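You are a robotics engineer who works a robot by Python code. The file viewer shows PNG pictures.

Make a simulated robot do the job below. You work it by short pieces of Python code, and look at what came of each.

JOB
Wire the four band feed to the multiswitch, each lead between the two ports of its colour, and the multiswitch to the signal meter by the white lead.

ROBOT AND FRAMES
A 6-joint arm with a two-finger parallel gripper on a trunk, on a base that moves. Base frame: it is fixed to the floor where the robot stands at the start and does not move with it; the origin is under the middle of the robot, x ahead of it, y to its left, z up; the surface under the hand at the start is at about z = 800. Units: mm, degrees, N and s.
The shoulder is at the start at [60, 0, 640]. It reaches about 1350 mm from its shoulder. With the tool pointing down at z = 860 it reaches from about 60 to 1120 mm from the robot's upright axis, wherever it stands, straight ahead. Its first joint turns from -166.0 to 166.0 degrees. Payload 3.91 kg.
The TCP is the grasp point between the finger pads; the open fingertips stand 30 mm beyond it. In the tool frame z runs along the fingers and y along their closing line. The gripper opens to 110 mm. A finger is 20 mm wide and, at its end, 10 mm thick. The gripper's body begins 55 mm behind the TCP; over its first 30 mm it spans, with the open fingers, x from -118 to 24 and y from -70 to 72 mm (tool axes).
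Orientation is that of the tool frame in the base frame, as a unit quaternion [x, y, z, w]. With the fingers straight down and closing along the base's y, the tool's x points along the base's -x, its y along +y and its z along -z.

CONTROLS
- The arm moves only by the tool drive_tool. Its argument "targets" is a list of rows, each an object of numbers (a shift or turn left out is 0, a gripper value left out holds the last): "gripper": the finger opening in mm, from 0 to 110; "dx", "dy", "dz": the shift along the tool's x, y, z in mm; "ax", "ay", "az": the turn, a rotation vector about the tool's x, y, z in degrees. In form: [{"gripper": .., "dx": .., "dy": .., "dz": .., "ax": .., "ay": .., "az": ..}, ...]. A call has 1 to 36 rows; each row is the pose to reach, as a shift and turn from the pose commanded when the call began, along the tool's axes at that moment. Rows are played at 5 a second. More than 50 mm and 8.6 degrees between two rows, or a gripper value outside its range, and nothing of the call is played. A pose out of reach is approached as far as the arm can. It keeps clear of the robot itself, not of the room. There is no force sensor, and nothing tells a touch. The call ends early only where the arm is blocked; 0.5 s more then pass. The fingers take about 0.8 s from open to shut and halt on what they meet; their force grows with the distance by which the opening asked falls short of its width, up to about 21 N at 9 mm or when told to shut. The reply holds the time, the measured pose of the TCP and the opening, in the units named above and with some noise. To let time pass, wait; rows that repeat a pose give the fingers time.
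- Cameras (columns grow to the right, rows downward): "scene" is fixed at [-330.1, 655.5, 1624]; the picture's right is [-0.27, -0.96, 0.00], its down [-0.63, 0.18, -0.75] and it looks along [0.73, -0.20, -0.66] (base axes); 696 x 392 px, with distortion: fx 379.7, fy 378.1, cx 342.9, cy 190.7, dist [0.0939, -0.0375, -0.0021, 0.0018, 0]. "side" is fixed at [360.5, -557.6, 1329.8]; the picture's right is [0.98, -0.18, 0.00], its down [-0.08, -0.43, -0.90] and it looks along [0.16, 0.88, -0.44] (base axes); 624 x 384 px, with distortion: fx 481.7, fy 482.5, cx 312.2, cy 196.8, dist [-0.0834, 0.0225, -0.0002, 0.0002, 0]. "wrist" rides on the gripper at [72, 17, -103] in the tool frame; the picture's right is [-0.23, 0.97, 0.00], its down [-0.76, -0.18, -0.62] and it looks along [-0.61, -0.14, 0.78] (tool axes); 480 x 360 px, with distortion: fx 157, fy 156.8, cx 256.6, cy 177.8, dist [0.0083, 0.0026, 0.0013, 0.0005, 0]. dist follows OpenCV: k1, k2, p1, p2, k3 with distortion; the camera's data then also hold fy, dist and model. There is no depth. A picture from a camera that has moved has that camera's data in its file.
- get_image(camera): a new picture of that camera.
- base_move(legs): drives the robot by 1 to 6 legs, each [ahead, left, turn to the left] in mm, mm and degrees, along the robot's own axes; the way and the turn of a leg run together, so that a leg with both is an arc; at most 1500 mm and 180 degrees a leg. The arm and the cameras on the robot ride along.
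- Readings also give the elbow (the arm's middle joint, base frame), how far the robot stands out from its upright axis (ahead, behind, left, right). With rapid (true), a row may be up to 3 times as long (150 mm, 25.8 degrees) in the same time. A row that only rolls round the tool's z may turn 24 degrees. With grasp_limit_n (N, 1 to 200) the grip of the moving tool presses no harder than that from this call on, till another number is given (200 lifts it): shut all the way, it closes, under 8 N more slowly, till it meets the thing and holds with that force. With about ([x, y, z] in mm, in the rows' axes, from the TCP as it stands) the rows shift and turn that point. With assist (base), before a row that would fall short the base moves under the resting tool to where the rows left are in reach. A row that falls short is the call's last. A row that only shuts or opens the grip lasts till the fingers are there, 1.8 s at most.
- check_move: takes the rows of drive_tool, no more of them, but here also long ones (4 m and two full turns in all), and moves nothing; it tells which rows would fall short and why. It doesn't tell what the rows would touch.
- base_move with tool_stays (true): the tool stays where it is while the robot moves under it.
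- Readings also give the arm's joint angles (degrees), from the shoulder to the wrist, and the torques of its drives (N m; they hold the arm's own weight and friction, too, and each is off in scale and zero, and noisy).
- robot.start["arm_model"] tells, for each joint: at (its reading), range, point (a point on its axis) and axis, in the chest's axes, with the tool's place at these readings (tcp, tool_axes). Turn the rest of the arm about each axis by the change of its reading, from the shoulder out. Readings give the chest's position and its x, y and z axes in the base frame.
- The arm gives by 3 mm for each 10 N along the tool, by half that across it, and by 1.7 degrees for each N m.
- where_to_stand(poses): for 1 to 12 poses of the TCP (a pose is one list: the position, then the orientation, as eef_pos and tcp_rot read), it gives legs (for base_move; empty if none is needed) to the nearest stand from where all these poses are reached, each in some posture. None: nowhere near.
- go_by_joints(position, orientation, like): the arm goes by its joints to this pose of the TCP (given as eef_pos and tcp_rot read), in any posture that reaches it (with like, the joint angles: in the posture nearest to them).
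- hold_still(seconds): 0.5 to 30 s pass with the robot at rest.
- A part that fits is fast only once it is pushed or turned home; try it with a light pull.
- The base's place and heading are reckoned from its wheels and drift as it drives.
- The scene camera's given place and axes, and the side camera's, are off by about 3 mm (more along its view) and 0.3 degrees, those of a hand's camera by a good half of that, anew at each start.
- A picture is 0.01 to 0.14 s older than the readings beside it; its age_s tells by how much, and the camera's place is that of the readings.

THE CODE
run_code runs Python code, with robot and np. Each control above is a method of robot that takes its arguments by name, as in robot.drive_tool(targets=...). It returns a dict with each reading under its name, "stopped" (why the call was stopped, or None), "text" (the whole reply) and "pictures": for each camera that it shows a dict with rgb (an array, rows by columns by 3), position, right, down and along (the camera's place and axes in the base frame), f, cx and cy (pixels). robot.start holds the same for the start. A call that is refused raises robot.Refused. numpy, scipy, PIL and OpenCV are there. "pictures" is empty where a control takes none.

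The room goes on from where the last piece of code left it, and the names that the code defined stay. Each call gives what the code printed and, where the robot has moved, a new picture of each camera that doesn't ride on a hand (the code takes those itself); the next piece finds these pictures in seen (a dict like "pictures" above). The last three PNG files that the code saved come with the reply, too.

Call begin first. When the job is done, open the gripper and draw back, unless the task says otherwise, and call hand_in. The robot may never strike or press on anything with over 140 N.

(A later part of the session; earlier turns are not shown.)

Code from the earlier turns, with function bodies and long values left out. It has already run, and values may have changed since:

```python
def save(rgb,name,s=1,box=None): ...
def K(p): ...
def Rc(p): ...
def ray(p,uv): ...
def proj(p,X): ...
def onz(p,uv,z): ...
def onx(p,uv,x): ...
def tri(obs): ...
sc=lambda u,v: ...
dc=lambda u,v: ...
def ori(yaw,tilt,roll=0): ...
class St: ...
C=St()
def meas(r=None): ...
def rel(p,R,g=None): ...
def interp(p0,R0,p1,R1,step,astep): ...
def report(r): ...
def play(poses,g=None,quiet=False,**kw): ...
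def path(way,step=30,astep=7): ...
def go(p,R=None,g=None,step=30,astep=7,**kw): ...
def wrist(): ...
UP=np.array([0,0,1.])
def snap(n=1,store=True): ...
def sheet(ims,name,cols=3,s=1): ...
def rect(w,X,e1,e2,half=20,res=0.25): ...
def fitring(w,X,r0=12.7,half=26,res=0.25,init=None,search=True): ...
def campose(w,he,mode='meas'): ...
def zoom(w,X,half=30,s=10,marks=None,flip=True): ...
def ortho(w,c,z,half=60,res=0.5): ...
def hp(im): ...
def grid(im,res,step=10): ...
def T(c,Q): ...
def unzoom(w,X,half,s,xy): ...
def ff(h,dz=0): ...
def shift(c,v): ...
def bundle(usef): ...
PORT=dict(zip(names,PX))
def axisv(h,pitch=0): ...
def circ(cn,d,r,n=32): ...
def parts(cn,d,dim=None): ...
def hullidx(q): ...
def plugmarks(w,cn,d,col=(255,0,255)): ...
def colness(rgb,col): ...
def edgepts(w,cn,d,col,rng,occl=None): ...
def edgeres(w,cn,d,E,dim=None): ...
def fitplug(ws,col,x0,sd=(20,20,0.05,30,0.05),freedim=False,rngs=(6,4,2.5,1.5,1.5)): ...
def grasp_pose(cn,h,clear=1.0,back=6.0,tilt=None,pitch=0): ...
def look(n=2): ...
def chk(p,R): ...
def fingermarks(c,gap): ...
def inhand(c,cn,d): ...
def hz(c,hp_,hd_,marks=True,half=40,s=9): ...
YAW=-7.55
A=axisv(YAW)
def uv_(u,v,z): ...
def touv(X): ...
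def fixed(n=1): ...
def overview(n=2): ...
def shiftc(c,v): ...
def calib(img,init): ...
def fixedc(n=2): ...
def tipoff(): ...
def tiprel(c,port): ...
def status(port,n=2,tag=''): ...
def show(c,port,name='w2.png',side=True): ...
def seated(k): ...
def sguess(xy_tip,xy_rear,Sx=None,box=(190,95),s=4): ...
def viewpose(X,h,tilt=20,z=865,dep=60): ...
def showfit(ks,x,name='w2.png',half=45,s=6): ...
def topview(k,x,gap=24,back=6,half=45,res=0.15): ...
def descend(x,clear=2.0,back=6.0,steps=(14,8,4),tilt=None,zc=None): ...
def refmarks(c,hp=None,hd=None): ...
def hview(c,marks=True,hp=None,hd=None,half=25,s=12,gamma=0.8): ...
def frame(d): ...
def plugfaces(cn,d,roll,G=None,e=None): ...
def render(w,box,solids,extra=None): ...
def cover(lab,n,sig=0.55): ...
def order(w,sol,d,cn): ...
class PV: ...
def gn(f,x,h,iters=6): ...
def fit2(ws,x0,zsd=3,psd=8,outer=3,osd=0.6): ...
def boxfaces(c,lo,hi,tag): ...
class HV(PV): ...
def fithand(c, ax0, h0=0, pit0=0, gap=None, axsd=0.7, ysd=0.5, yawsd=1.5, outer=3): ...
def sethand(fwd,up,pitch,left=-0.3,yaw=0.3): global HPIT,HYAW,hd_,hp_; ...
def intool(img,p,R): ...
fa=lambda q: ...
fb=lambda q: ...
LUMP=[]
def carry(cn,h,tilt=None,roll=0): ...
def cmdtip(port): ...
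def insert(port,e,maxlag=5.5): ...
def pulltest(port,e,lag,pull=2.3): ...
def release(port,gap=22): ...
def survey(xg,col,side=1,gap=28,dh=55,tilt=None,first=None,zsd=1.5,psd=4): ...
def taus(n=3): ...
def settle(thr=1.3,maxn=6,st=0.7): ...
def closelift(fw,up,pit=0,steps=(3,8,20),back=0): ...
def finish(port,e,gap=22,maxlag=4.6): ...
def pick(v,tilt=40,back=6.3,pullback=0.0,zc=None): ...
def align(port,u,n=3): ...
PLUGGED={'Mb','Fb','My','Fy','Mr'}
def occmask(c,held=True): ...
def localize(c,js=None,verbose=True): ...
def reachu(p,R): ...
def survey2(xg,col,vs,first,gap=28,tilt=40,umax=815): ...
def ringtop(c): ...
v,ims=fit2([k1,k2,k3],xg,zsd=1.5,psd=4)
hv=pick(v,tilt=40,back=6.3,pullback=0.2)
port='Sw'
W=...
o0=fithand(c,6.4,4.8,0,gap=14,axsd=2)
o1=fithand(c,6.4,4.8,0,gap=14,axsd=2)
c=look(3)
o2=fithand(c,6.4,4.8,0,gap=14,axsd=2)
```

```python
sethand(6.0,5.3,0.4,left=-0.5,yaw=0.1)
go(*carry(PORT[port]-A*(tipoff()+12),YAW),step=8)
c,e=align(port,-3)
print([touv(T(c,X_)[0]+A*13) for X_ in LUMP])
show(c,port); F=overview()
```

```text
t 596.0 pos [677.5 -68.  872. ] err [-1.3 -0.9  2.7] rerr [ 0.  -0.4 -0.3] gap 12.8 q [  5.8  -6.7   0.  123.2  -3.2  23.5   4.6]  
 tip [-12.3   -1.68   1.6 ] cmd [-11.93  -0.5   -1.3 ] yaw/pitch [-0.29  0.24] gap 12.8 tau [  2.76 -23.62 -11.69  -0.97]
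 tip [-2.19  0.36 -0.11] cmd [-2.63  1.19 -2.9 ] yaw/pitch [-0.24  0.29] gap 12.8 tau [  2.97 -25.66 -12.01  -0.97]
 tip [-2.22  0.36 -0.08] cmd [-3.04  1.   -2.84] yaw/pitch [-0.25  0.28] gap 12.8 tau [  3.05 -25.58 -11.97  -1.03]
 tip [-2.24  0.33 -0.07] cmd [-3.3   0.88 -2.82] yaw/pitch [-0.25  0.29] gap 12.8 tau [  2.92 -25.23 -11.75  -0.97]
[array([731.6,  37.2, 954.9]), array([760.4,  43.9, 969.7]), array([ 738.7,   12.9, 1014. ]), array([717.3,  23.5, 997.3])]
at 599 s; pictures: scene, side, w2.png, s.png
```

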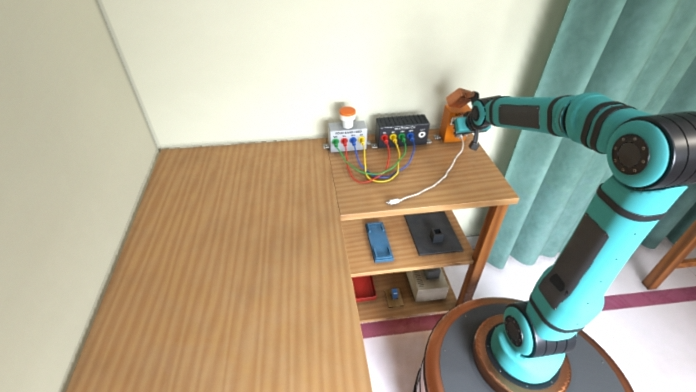

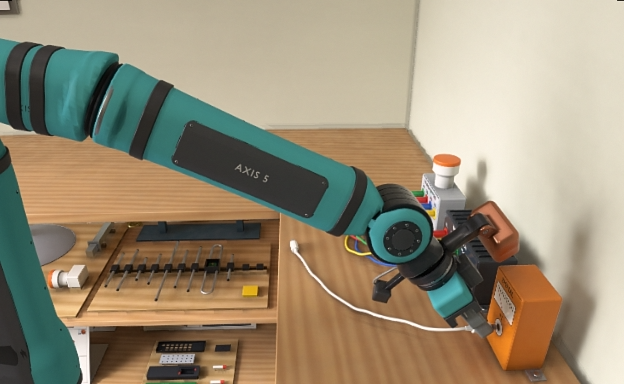

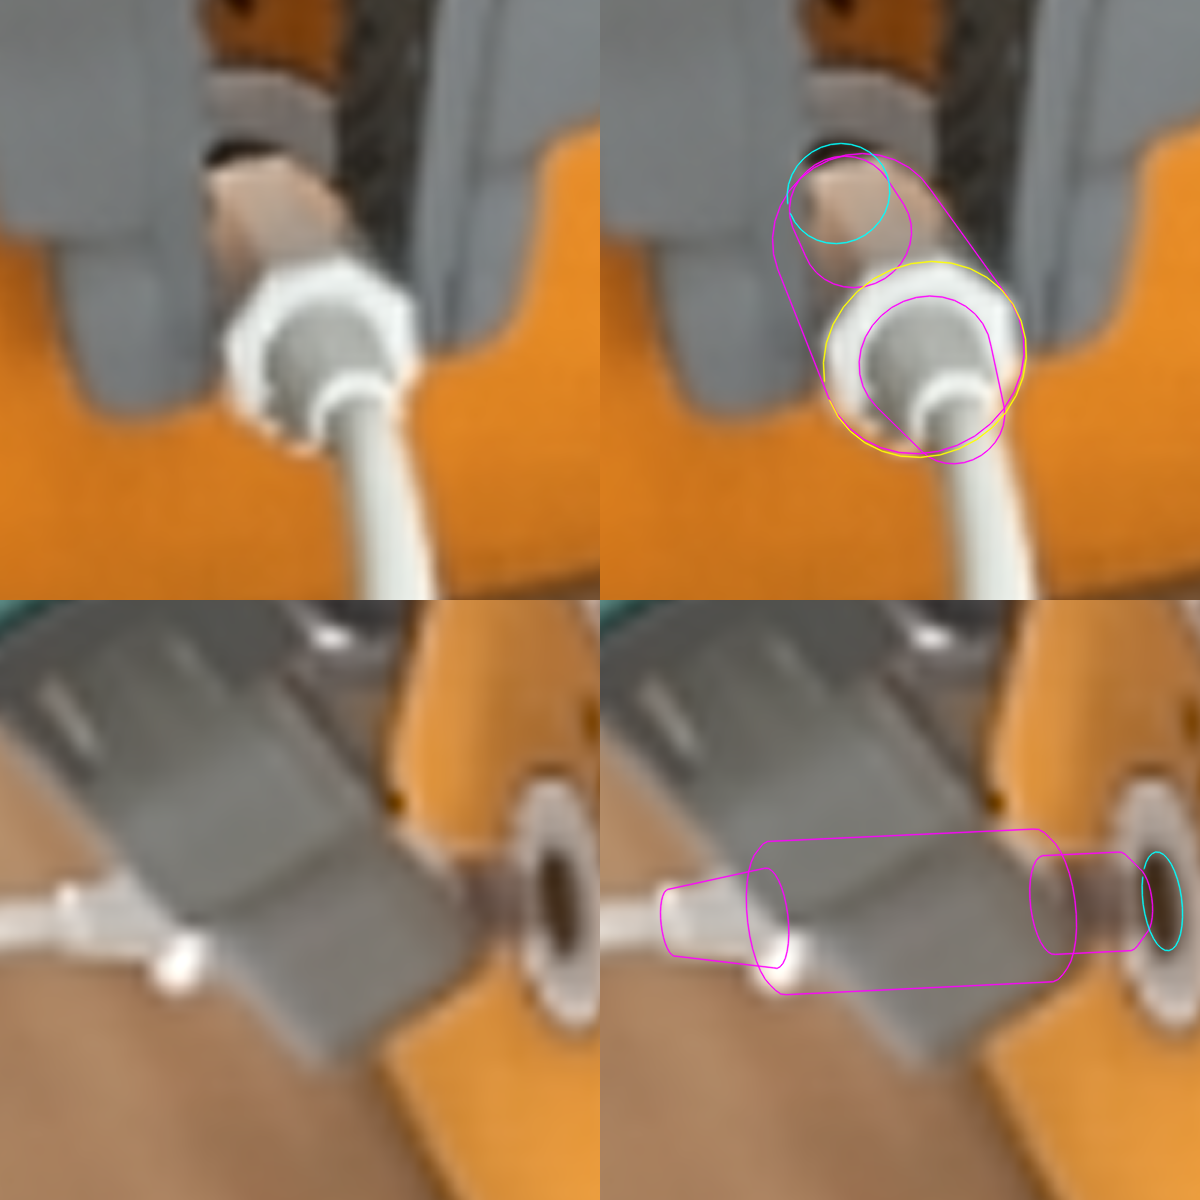

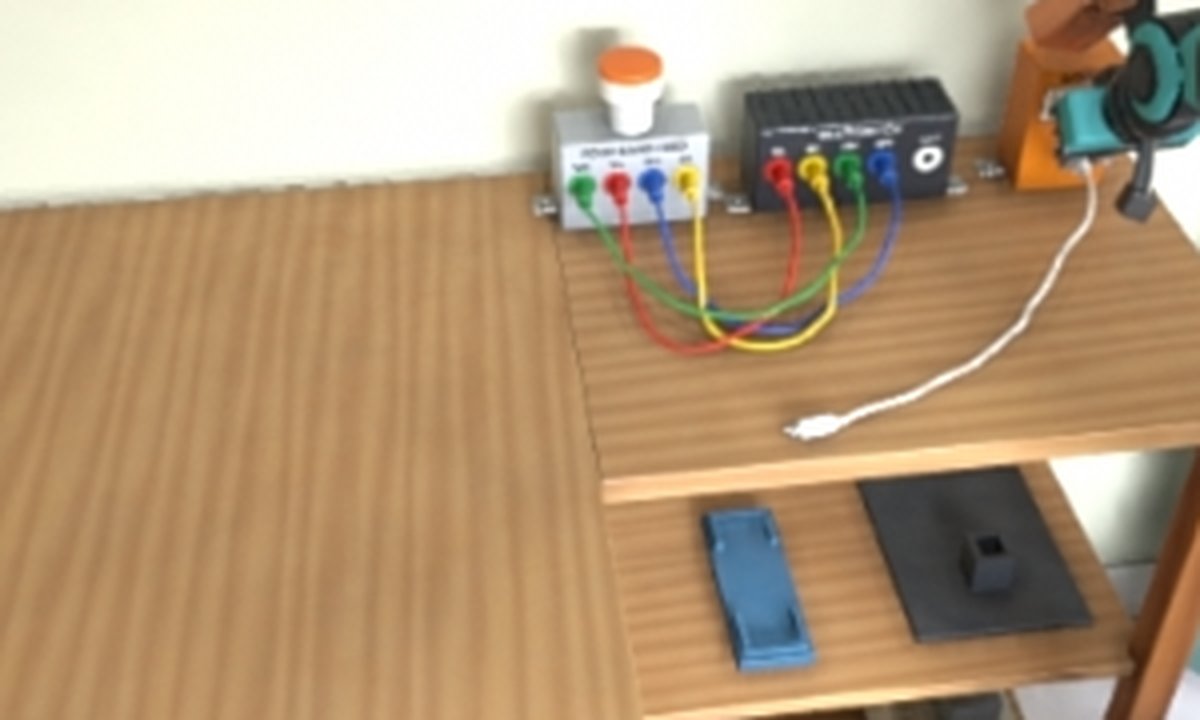

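```python
ok=finish(port,e,gap=23)
if ok: PLUGGED.add(port)
```

```text
tip [-0.26  0.3  -0.28] cmd [-0.3   0.88 -2.82] yaw/pitch [-0.26  0.2 ] gap 12.8 tau [  2.94 -26.31 -11.79  -0.95]
 tip [ 2.36  0.07 -0.13] cmd [ 2.7   0.88 -2.82] yaw/pitch [-0.25  0.06] gap 12.8 tau [  3.05 -24.92 -12.62  -1.29]
 tip [ 3.66 -0.42  0.16] cmd [ 5.7   0.88 -2.82] yaw/pitch [-0.47 -0.19] gap 12.8 tau [  2.03 -24.52 -13.96  -1.99]
 tip [ 5.25 -0.02 -0.3 ] cmd [ 8.7   0.88 -2.82] yaw/pitch [-0.51 -0.43] gap 12.8 tau [  2.04 -24.51 -15.31  -2.7 ]
 tip [ 8.04 -0.5   0.27] cmd [10.7   0.88 -2.82] yaw/pitch [-0.45 -0.43] gap 12.8 tau [  2.21 -25.67 -15.25  -2.62]
 tip [ 9.57 -0.2  -0.27] cmd [12.7   0.88 -2.82] yaw/pitch [-0.4  -0.43] gap 12.8 tau [  3.3  -25.69 -15.25  -2.66]
 tip [10.25  0.04 -0.19] cmd [14.7   0.88 -2.82] yaw/pitch [-0.33 -0.51] gap 12.8 tau [  2.5  -23.93 -17.    -3.35]
depth 10.25 lag 5.51
neutral tip [ 9.85 -0.35 -0.03] cmd [ 9.19  0.88 -2.82] yaw/pitch [-0.25  0.21] gap 12.8 tau [  2.37 -28.12 -10.95  -0.6 ]
pull    tip [ 9.54 -0.19 -0.16] cmd [ 6.89  0.88 -2.82] yaw/pitch [-0.37  0.31] gap 12.8 tau [  1.81 -31.57  -9.69   0.16]
press   tip [ 8.7  -0.67  0.17] cmd [12.19  0.88 -2.82] yaw/pitch [-0.38 -0.23] gap 12.8 tau [  3.07 -25.55 -13.97  -1.77]
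rest    tip [ 9.   -0.56  0.15] cmd [ 9.69  0.88 -2.82] yaw/pitch [-0.33  0.12] gap 12.8 tau [  2.71 -26.99 -11.39  -1.08]
moved under pull 0.31
loc {'My': 8, 'Mg': 25, 'Mb': 43, 'Mw': 60, 'Sw': 46} [-0.14 -1.24  0.67  0.01 -0.03 -0.05] rms 0.24 tcp-cmd [ 0.06 -0.42  2.98]
at 615 s; pictures: scene, side, w2.png, s.png
```

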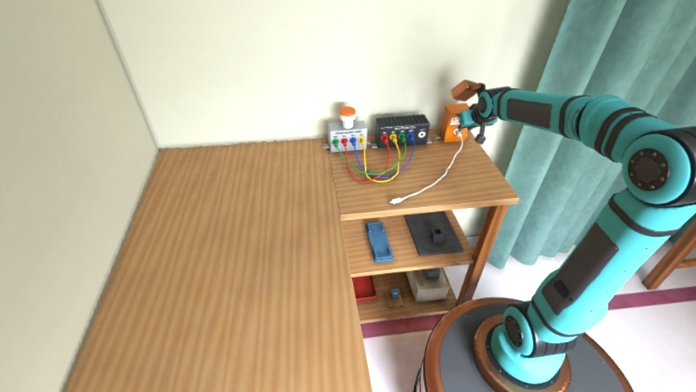

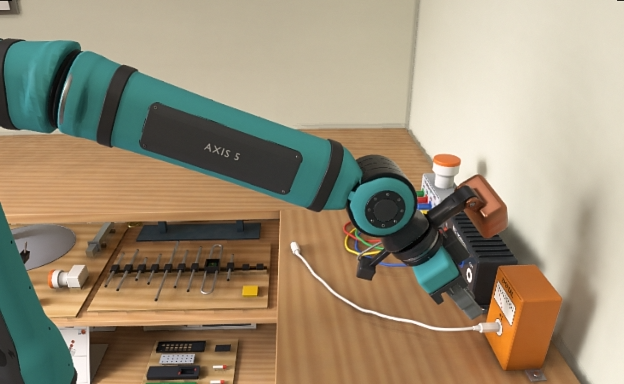

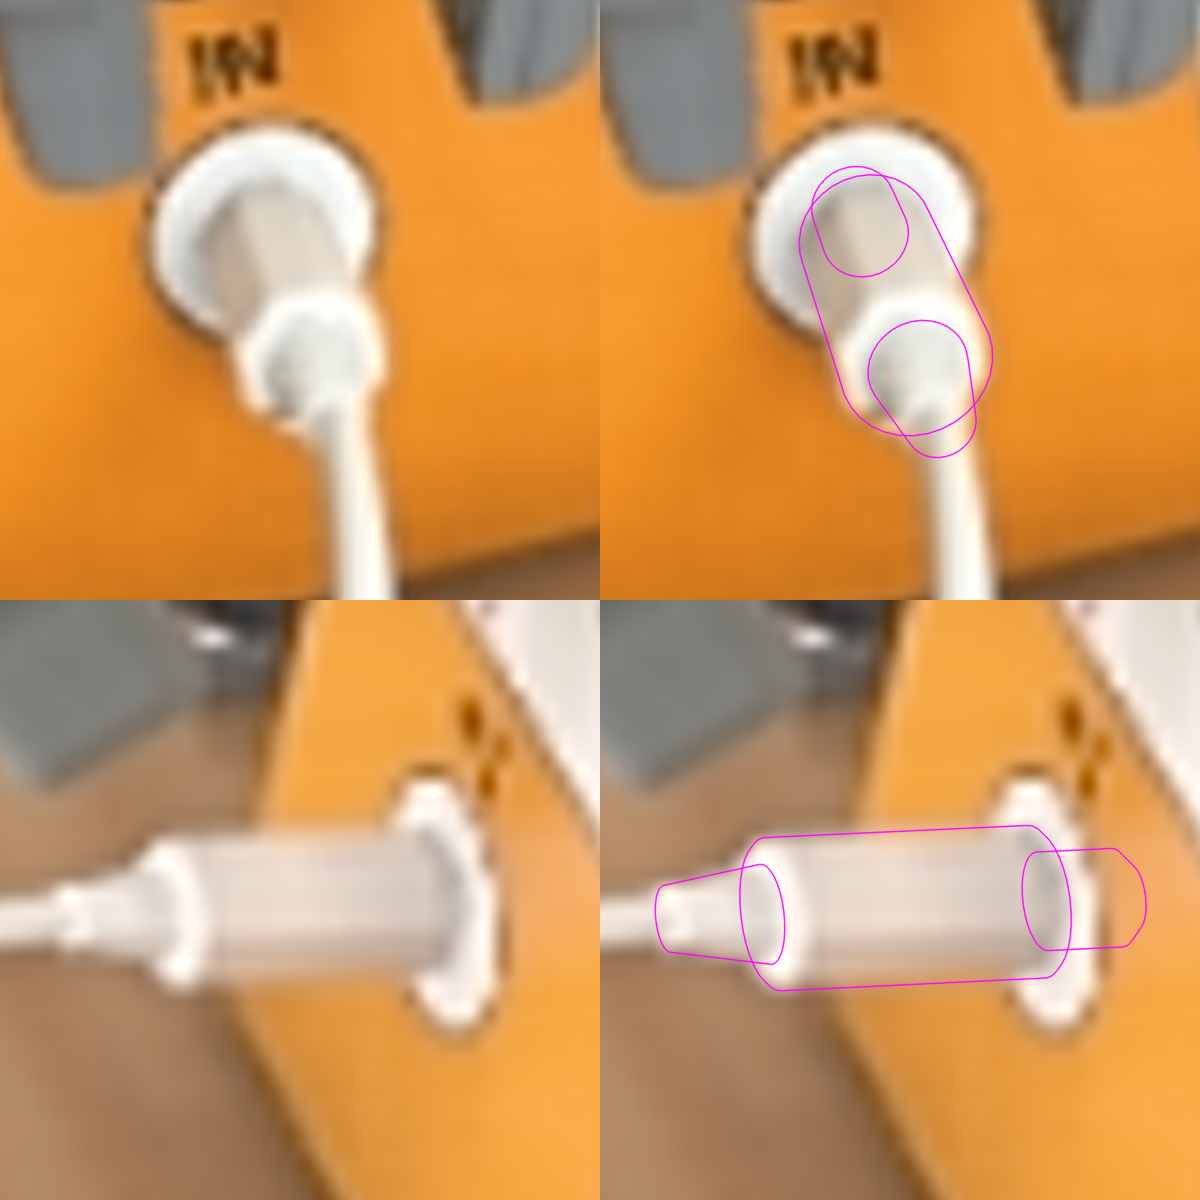

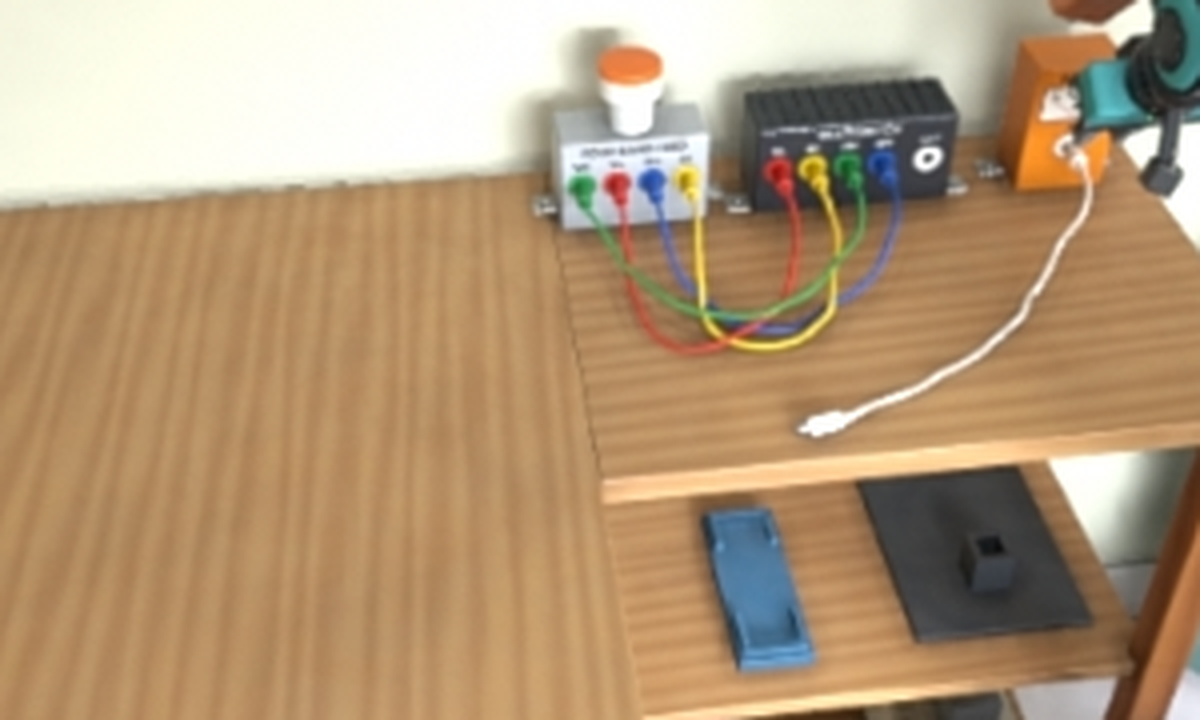

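```python
xg=sguess((796,431),(847,418)); print(xg,touv(xg[:3]))
gp,gR=grasp_pose(xg[:3],xg[3],clear=3,tilt=40)
print(robot.check_move(targets=[rel(C.p-A*70+UP*50,ori(YAW,30)),rel(gp+UP*100,ori(45,20)),rel(gp+UP*30,gR),rel(gp,gR)])['text'])
v,KS=survey(xg,'w',side=-1,first=[(C.p-A*70+UP*50,ori(YAW,30))],tilt=40)
```

```text
[474.  261.2 807.2  94.5   0. ] [435.5 321.2 807.2]
every row is in reach
t 618.8 pos [498.8 259.4 873.9] err [-0.6  0.6  1.9] rerr [-0.1  0.  -0.1] gap 27.7 q [-29.4 -12.8   0.  124.5   4.5  48.7 -12.5]  
plug [474.11 261.59 808.12  93.73  -2.45  28.2    7.35] n [71, 68] rms 0.265
t 623.3 pos [474.4 247.2 860.2] err [-0.7  0.8  2.4] rerr [ 0.1 -0.1 -0.3] gap 27.7 q [ -15.3  -11.4    0.   128.8   45.7   61.7 -100.5]  
fit2 [474.38 261.73 807.99  94.61   0.03  -2.43] sd [0.35 0.4  0.39 0.15 0.31 0.66] offs [ 0.14 -0.05 -0.38 -0.27 -0.1   0.03  0.13  0.15  0.33] cost 251.0
at 624 s; pictures: scene, side, w2.png, w.png
```

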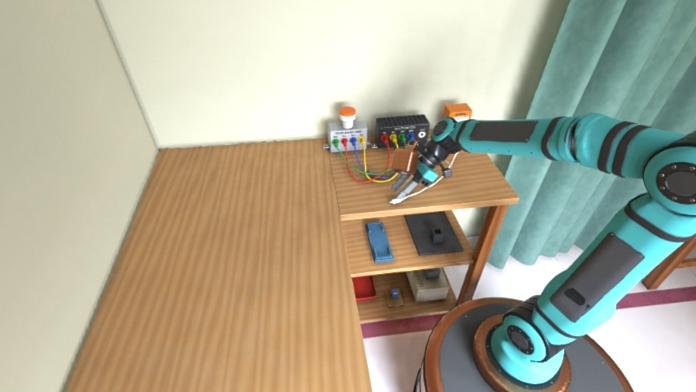

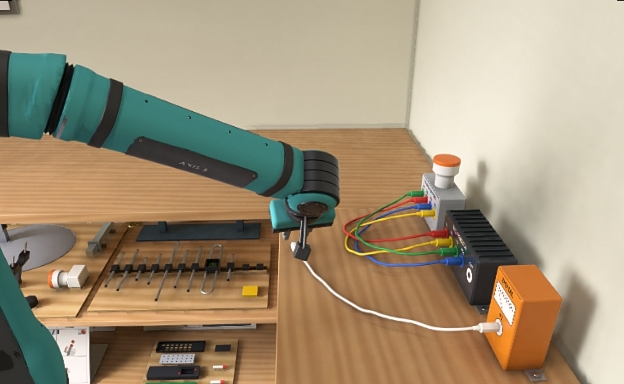

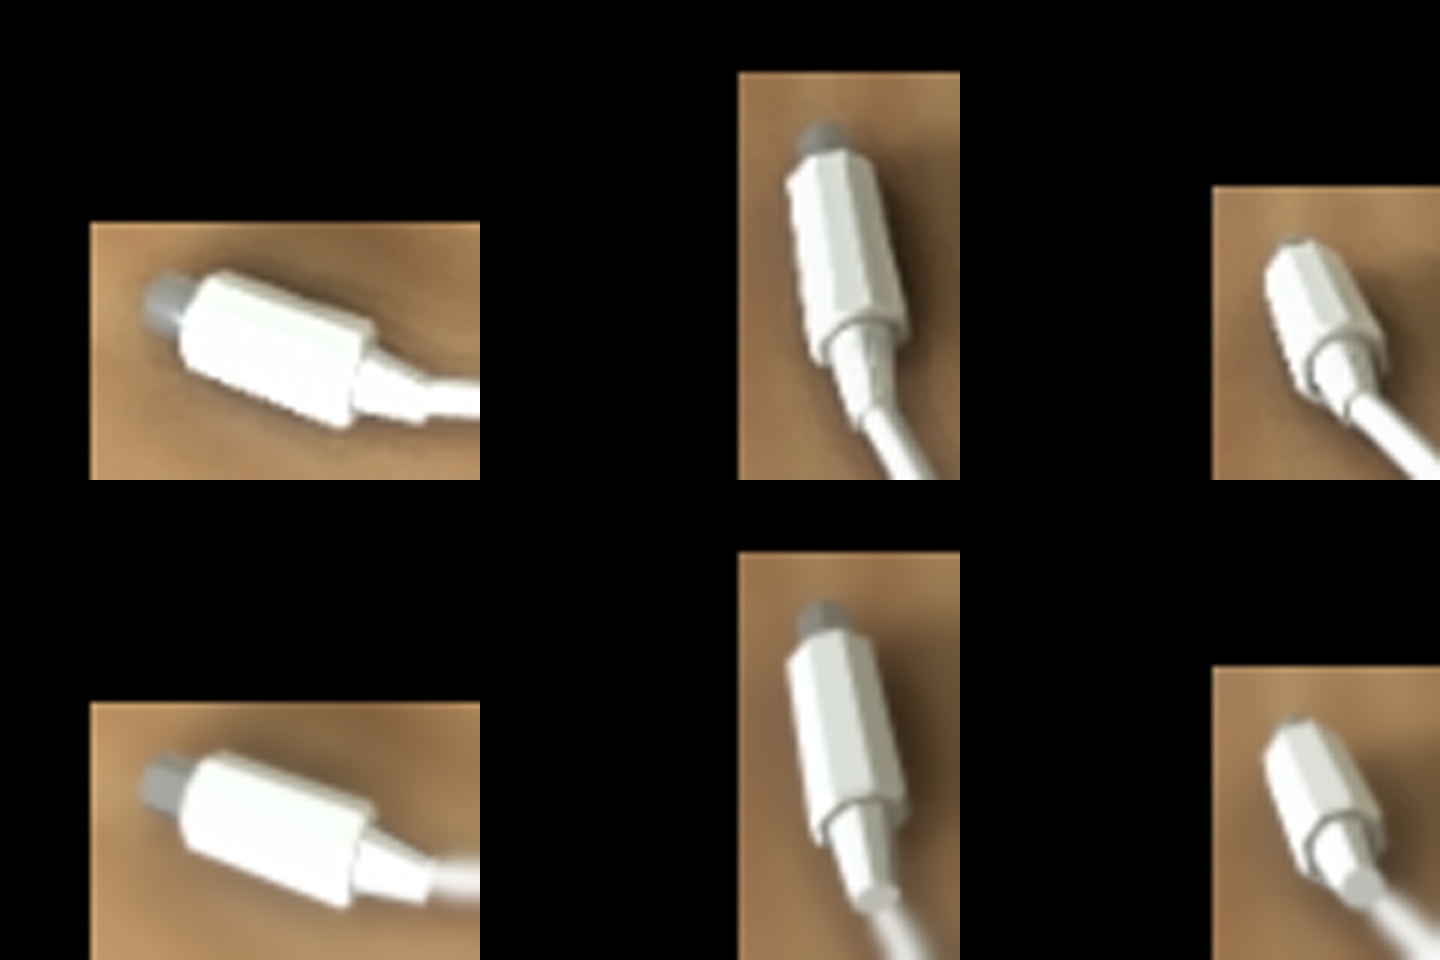

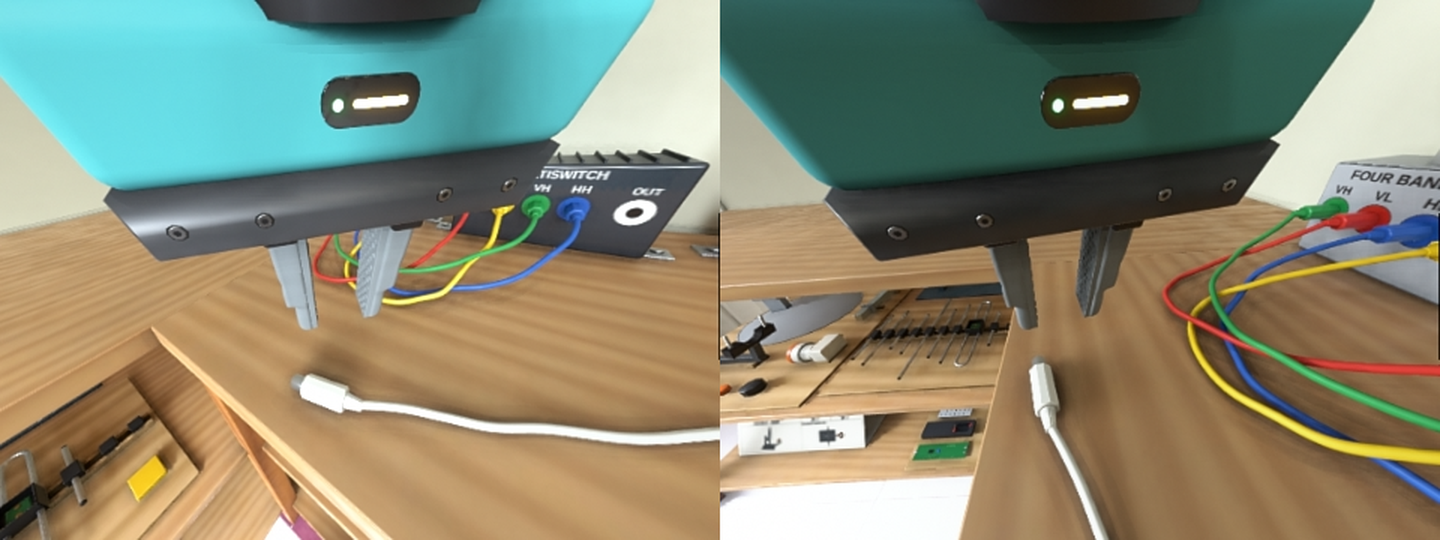

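```python
hv=pick(v,tilt=40,back=6.3,pullback=0.4,zc=807.6); print(hv)
```

```text
12 cam [-0.9 -0.6  2. ] tcp [0.1 1.3 2.7] tau [  2.9 -17.2 -10.9   0.1]
5 cam [-0.8 -1.7  1.7] tcp [-0.1  0.5  3.1] tau [  3.3 -17.5 -10.6   0.1]
0 cam [0.2 0.  4.1] tcp [-0.5  0.7  3.1] tau [  2.9 -17.5 -10.7   0.1]
corner [475.  255.5 805.3] inhand [ 3.7  0.1 28.5]
  down 0 [-0.5  0.2]
  down 1 [-0.3  0. ]
  down 2 [-0.1  0.1]
  down 3 [1.  0.7]
  down 4 [1.1 0.9]
  down 5 [2.9 1.6]
hand fwd,left,up,yaw,pitch,roll [ 6.85 -0.51  4.93  0.55 -0.08 -1.88] sd [0.29 0.18 0.23 0.7  0.76 2.45] tip up 4.9 cost 101.0
touch True fwd 7.01
t 639.0 pos [474.9 245.6 830.8] err [-1.1 -0.6  6. ] rerr [ 0.5 -0.  -0. ] gap 12.6 q [ -15.    -9.5    0.   130.9   47.4   60.2 -104.9]  
hand fwd,left,up,yaw,pitch,roll [ 7.03 -0.22  5.    1.04 -1.09 -0.66] sd [0.28 0.16 0.23 0.67 0.82 1.91] tip up 4.56 cost 77.0
gap 12.6
hand fwd,left,up,yaw,pitch,roll [ 6.94 -0.2   5.16  1.18 -0.7   0.63] sd [0.27 0.16 0.23 0.6  0.81 1.99] tip up 4.88 cost 81.0
gap 12.6
hand fwd,left,up,yaw,pitch,roll [ 6.89 -0.31  4.88  0.63 -1.6   2.7 ] sd [0.28 0.18 0.24 0.7  0.84 1.81] tip up 4.24 cost 80.0
gap 12.6
hand fwd,left,up,yaw,pitch,roll [ 7.02 -0.48  4.32  0.06 -3.6   1.1 ] sd [0.28 0.16 0.21 0.59 0.78 1.62] tip up 2.86 cost 77.0
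[ 6.9 -0.3  4.8  0.6 -2.   1.5]
at 645 s; pictures: scene, side, w2.png
```

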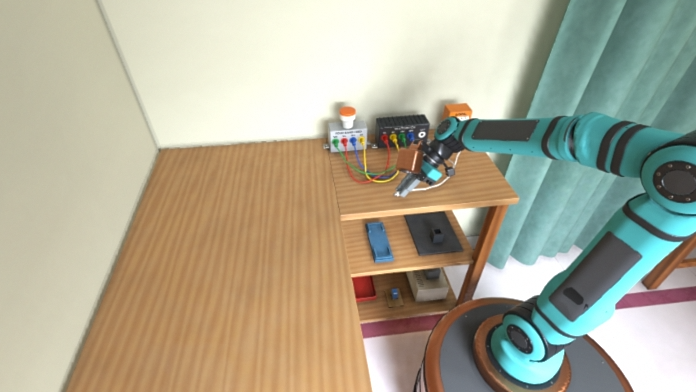

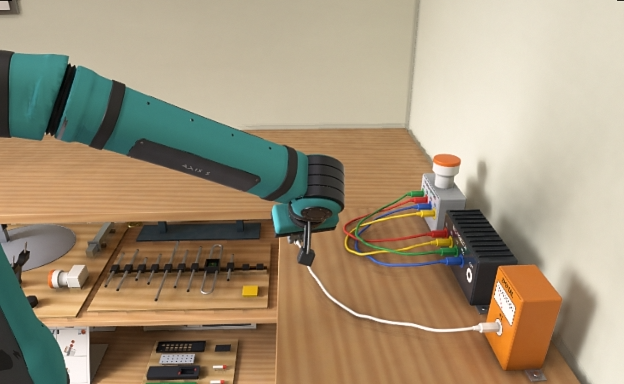

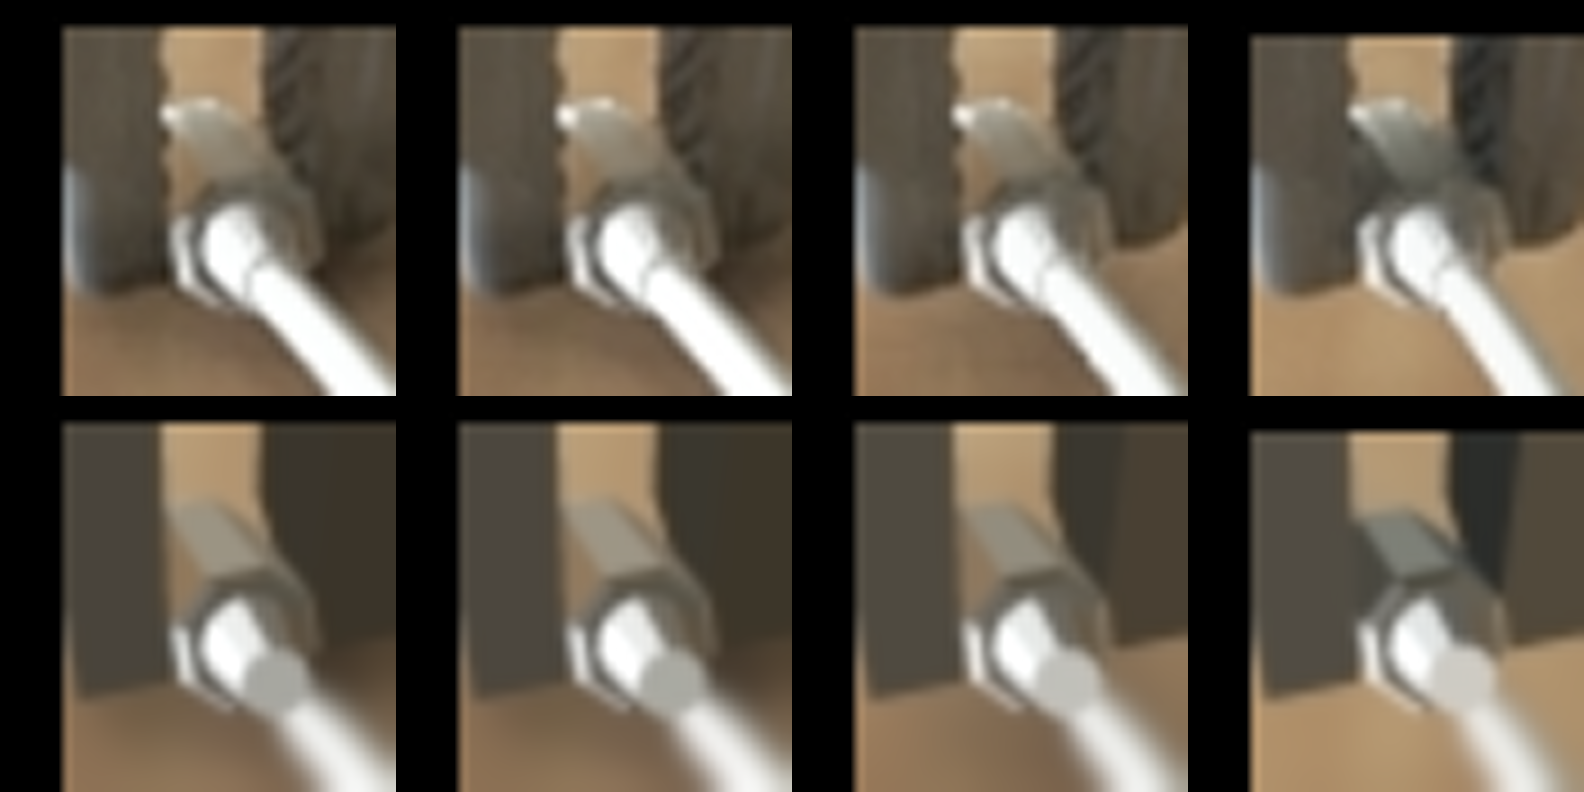

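```python
sethand(6.7,5.2,-0.3,left=-0.5,yaw=0.1)
port='Mw'
play(path([carry(uv_(470,280,885),YAW+90),carry(uv_(540,230,915),YAW+60),carry(uv_(605,175,905),YAW+22),carry(uv_(640,150,885),YAW)],step=12,astep=4))
c=look(3); o0=fithand(c,6.6,5,0,gap=14,axsd=2)
go(*carry(uv_(655,135,868),YAW),step=10); c=look(3); o1=fithand(c,6.6,5,0,gap=14,axsd=2); prev=c
go(*carry(uv_(660,150,842),YAW),step=10); c=look(3); o2=fithand(c,6.6,5,0,gap=14,axsd=2)
sheet([o[3][0] for o in (o0,o1,o2)]+[o[3][1] for o in (o0,o1,o2)],'w2.png',3)
F=overview(); save(c['rgb'][::-1,::-1],'w.png',2)
```

```text
t 651.8 pos [639.7  67.6 908.1] err [1.4 0.9 3.1] rerr [ 0.1 -0.3 -0. ] gap 12.6 q [-10.8 -11.3   0.  123.7 -23.5  30.6  34.8]  
hand fwd,left,up,yaw,pitch,roll [ 6.   -0.29  5.64  0.5  -0.1  -0.82] sd [0.78 0.19 0.31 0.61 0.52 1.5 ] tip up 5.6 cost 74.0
t 653.3 pos [650.2  50.3 892.5] err [-1.   0.4  4.5] rerr [ 0.1 -0.3 -0.1] gap 12.6 q [ -8.4  -9.9   0.  124.2 -22.1  28.   32.2]  
hand fwd,left,up,yaw,pitch,roll [ 5.88 -0.24  5.07  0.79 -2.64  0.27] sd [0.78 0.19 0.31 0.67 0.79 1.32] tip up 4.0 cost 37.0
t 655.1 pos [657.3  64.2 865.3] err [-0.8  0.1  3.3] rerr [ 0.1 -0.3 -0.1] gap 12.6 q [-10.1  -8.1   0.  125.4 -26.7  25.8  38.1]  
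hand fwd,left,up,yaw,pitch,roll [ 6.18 -0.24  5.55  0.81 -0.3  -1.46] sd [0.72 0.15 0.23 0.55 0.53 1.4 ] tip up 5.43 cost 53.0
at 656 s; pictures: scene, side, w2.png, s.png, w.png
```

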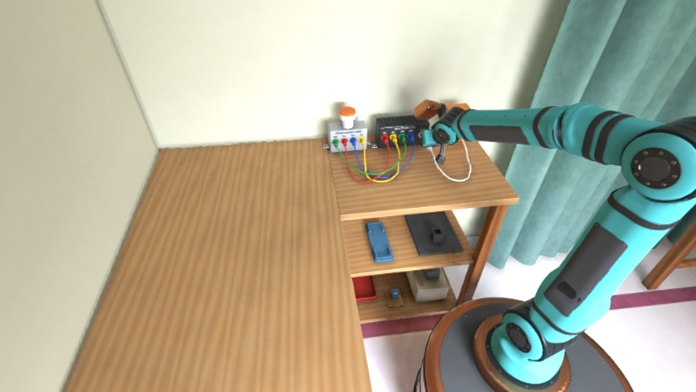

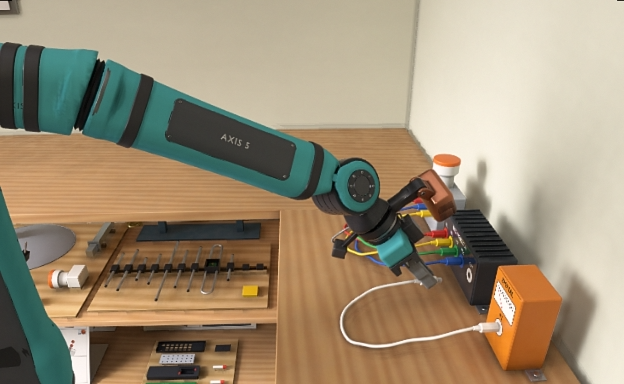

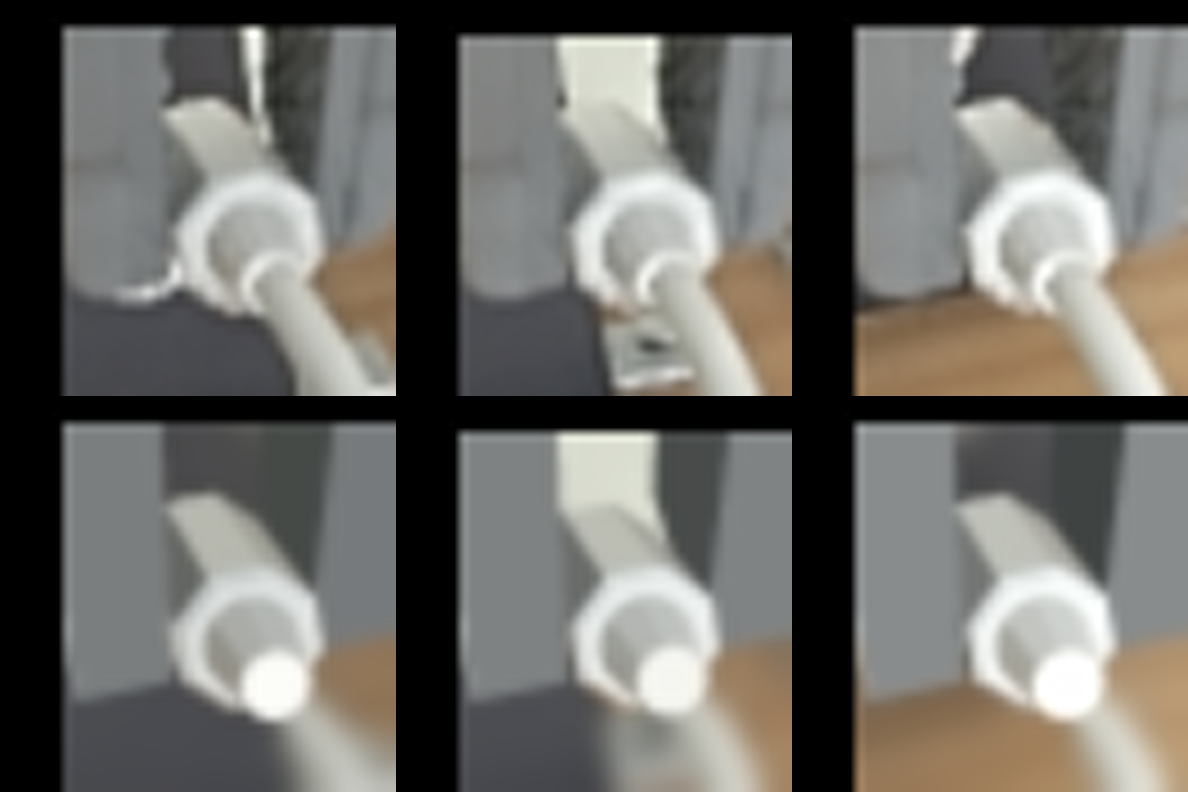

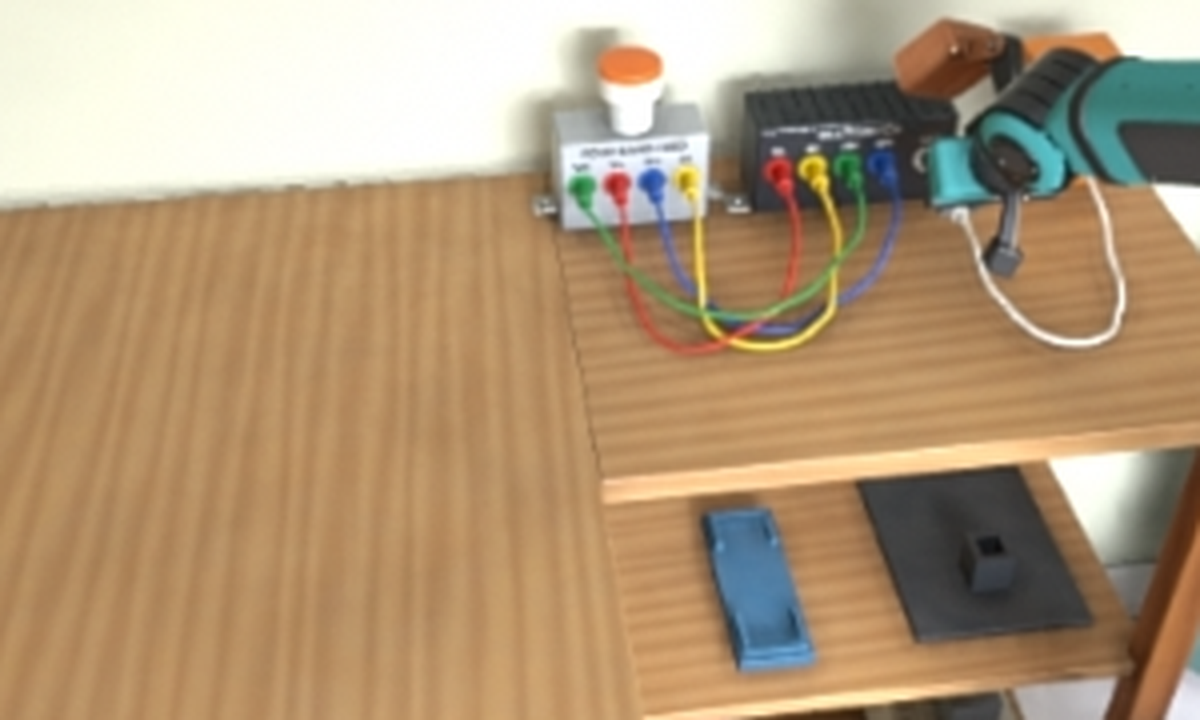

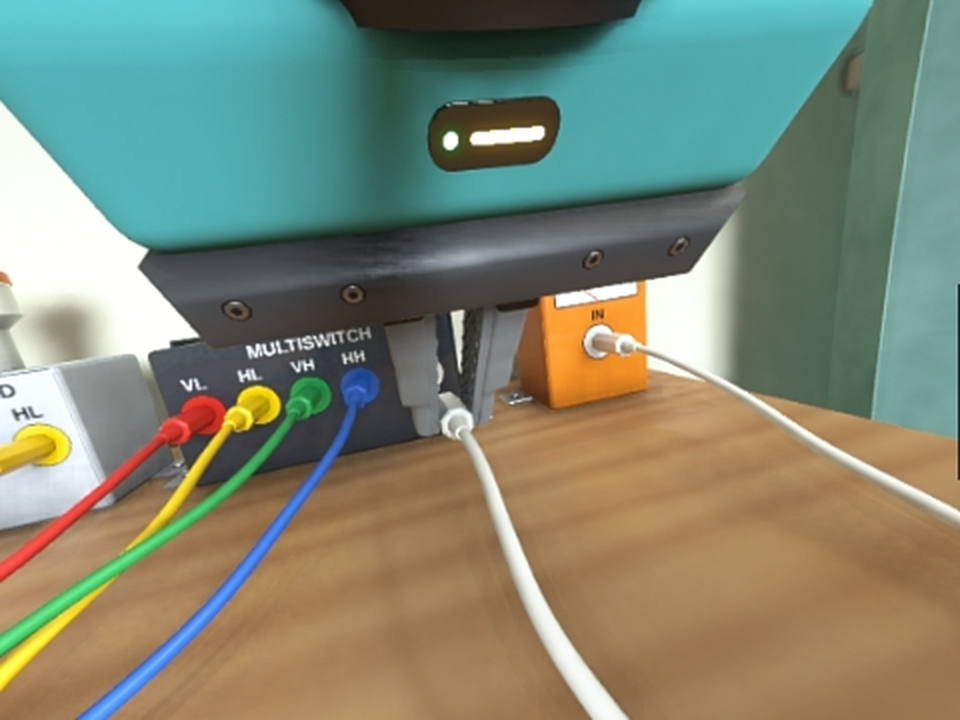

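```python
sethand(6.4,5.5,-0.4,left=-0.45,yaw=0.2)
go(*carry(PORT[port]-A*(tipoff()+12),YAW),step=8)
c,e=align(port,-3)
show(c,port)
```

```text
t 657.3 pos [694.3  63.3 872.3] err [-1.3 -0.4  3.7] rerr [ 0.2 -0.2 -0. ] gap 12.6 q [ -9.2  -4.7   0.  121.5 -25.1  25.9  35.9]  
 tip [-11.9   -0.41   1.33] cmd [-11.93  -0.5   -1.3 ] yaw/pitch [ 0.03 -0.04] gap 12.6 tau [  2.76 -26.77 -11.74  -0.84]
 tip [-2.81 -0.02 -0.55] cmd [-3.04 -0.09 -2.63] yaw/pitch [0.08 0.1 ] gap 12.6 tau [  2.84 -28.45 -11.72  -0.84]
 tip [-3.15 -0.64  0.23] cmd [-3.13 -0.07 -2.35] yaw/pitch [0.1  0.04] gap 12.6 tau [  3.02 -27.97 -11.93  -0.85]
 tip [-3.15 -0.62  0.23] cmd [-3.08  0.14 -2.43] yaw/pitch [0.09 0.04] gap 12.6 tau [  2.86 -27.83 -11.91  -0.9 ]
at 661 s; pictures: scene, side, w2.png
```

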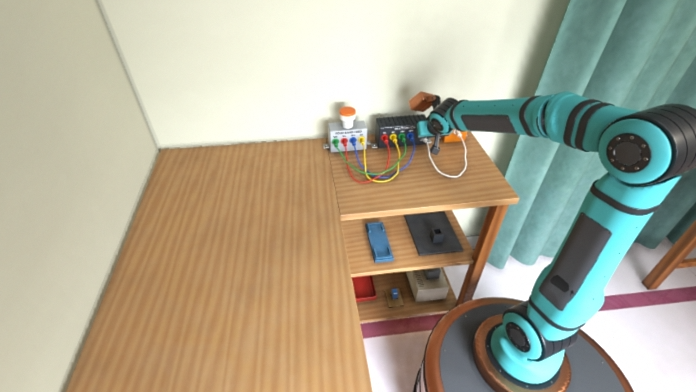

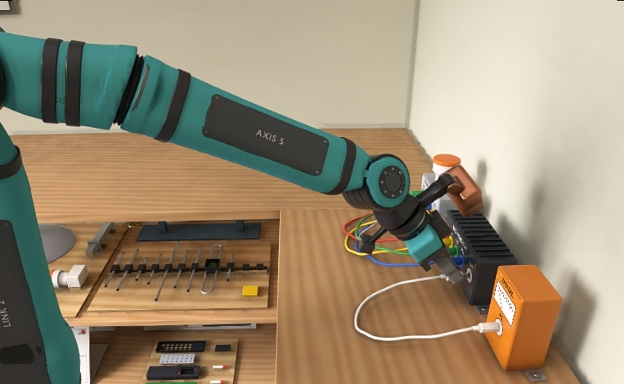

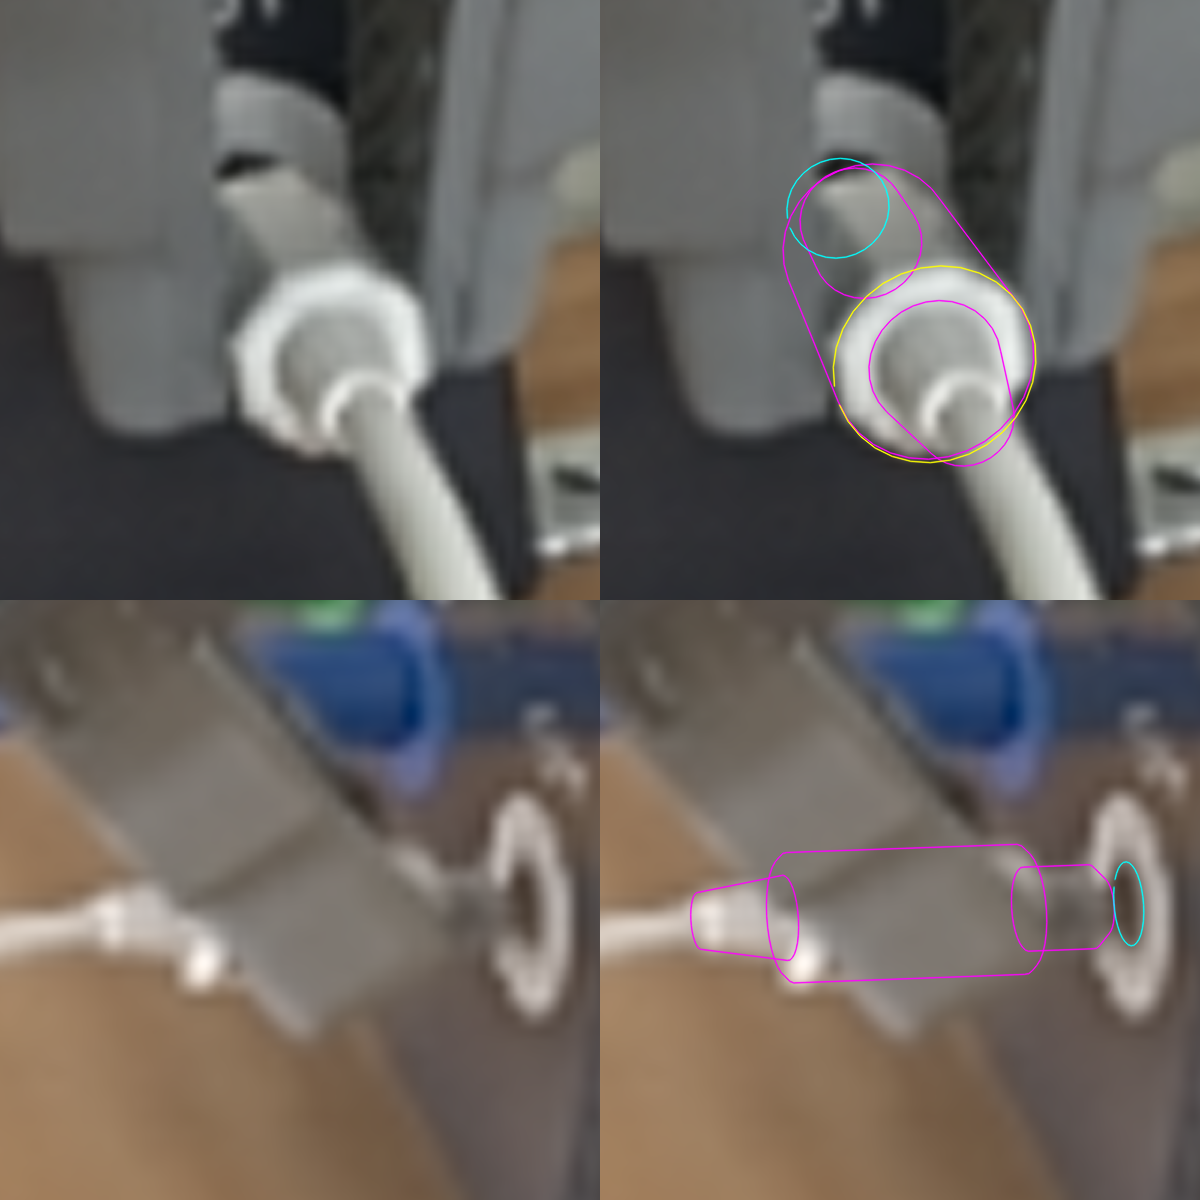

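```python
go(C.p+uv_(0,0.3,0),None,quiet=True); c,e=status(port)
print(port,e)
```

```text
tip [-3.41  0.17  0.38] cmd [-3.08  0.44 -2.43] yaw/pitch [0.07 0.09] gap 12.6 tau [  3.23 -27.6  -11.65  -0.79]
Mw [-3.4  0.2  0.4]
at 662 s; pictures: scene, side
```

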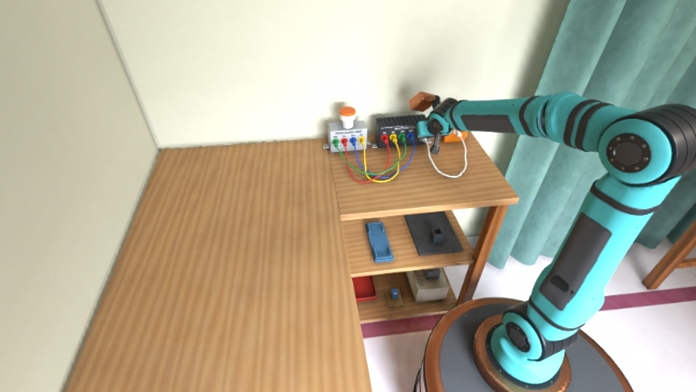

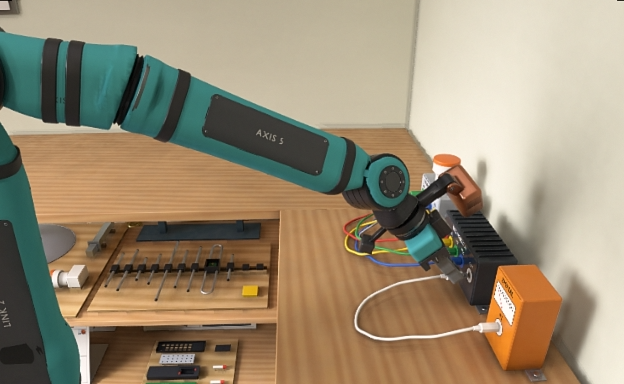

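```python
ok=finish(port,e,gap=23); print(ok)
if ok: PLUGGED.add(port)
```

```text
tip [-0.41  0.06  0.23] cmd [-0.08  0.44 -2.43] yaw/pitch [0.06 0.14] gap 12.6 tau [  2.73 -26.93 -11.58  -0.89]
 tip [1.48 0.07 0.23] cmd [ 2.92  0.44 -2.43] yaw/pitch [ 0.04 -0.01] gap 12.6 tau [  3.03 -26.71 -11.95  -1.1 ]
 tip [3.25 0.08 0.22] cmd [ 5.92  0.44 -2.43] yaw/pitch [ 0.04 -0.17] gap 12.6 tau [  3.77 -26.19 -13.31  -1.61]
 tip [6.09 0.04 0.27] cmd [ 8.92  0.44 -2.43] yaw/pitch [ 0.06 -0.19] gap 12.6 tau [  4.5  -26.79 -13.9   -2.01]
 tip [7.59 0.14 0.23] cmd [10.92  0.44 -2.43] yaw/pitch [-0.18 -0.32] gap 12.6 tau [  2.59 -26.98 -14.82  -2.3 ]
 tip [8.88 0.11 0.22] cmd [12.92  0.44 -2.43] yaw/pitch [-0.06 -0.42] gap 12.6 tau [  3.56 -27.67 -14.8   -2.32]
 tip [8.97 0.1  0.21] cmd [14.92  0.44 -2.43] yaw/pitch [ 0.   -0.67] gap 12.6 tau [  4.81 -25.67 -17.41  -3.09]
depth 8.97 lag 5.63
neutral tip [8.91 0.15 0.28] cmd [ 9.29  0.44 -2.43] yaw/pitch [-0.16 -0.09] gap 12.6 tau [  1.98 -31.4  -13.49  -1.46]
pull    tip [8.99 0.21 0.28] cmd [ 6.99  0.44 -2.43] yaw/pitch [-0.16  0.08] gap 12.6 tau [  1.13 -32.46 -11.99  -0.92]
press   tip [8.93 0.15 0.27] cmd [12.29  0.44 -2.43] yaw/pitch [-0.12 -0.29] gap 12.6 tau [  3.77 -27.62 -15.45  -2.33]
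rest    tip [8.92 0.19 0.28] cmd [ 9.79  0.44 -2.43] yaw/pitch [-0.16  0.06] gap 12.6 tau [  1.97 -29.4  -11.62  -1.06]
moved under pull -0.07
loc {'Fy': 41, 'Mr': 36, 'My': 42, 'Mg': 42, 'Mb': 42, 'Mw': 50, 'Sw': 40} [ 0.76 -0.73  1.    0.03 -0.06 -0.01] rms 0.28 tcp-cmd [-1.14 -0.04  2.87]
True
at 677 s; pictures: scene, side, w2.png, s.png
```

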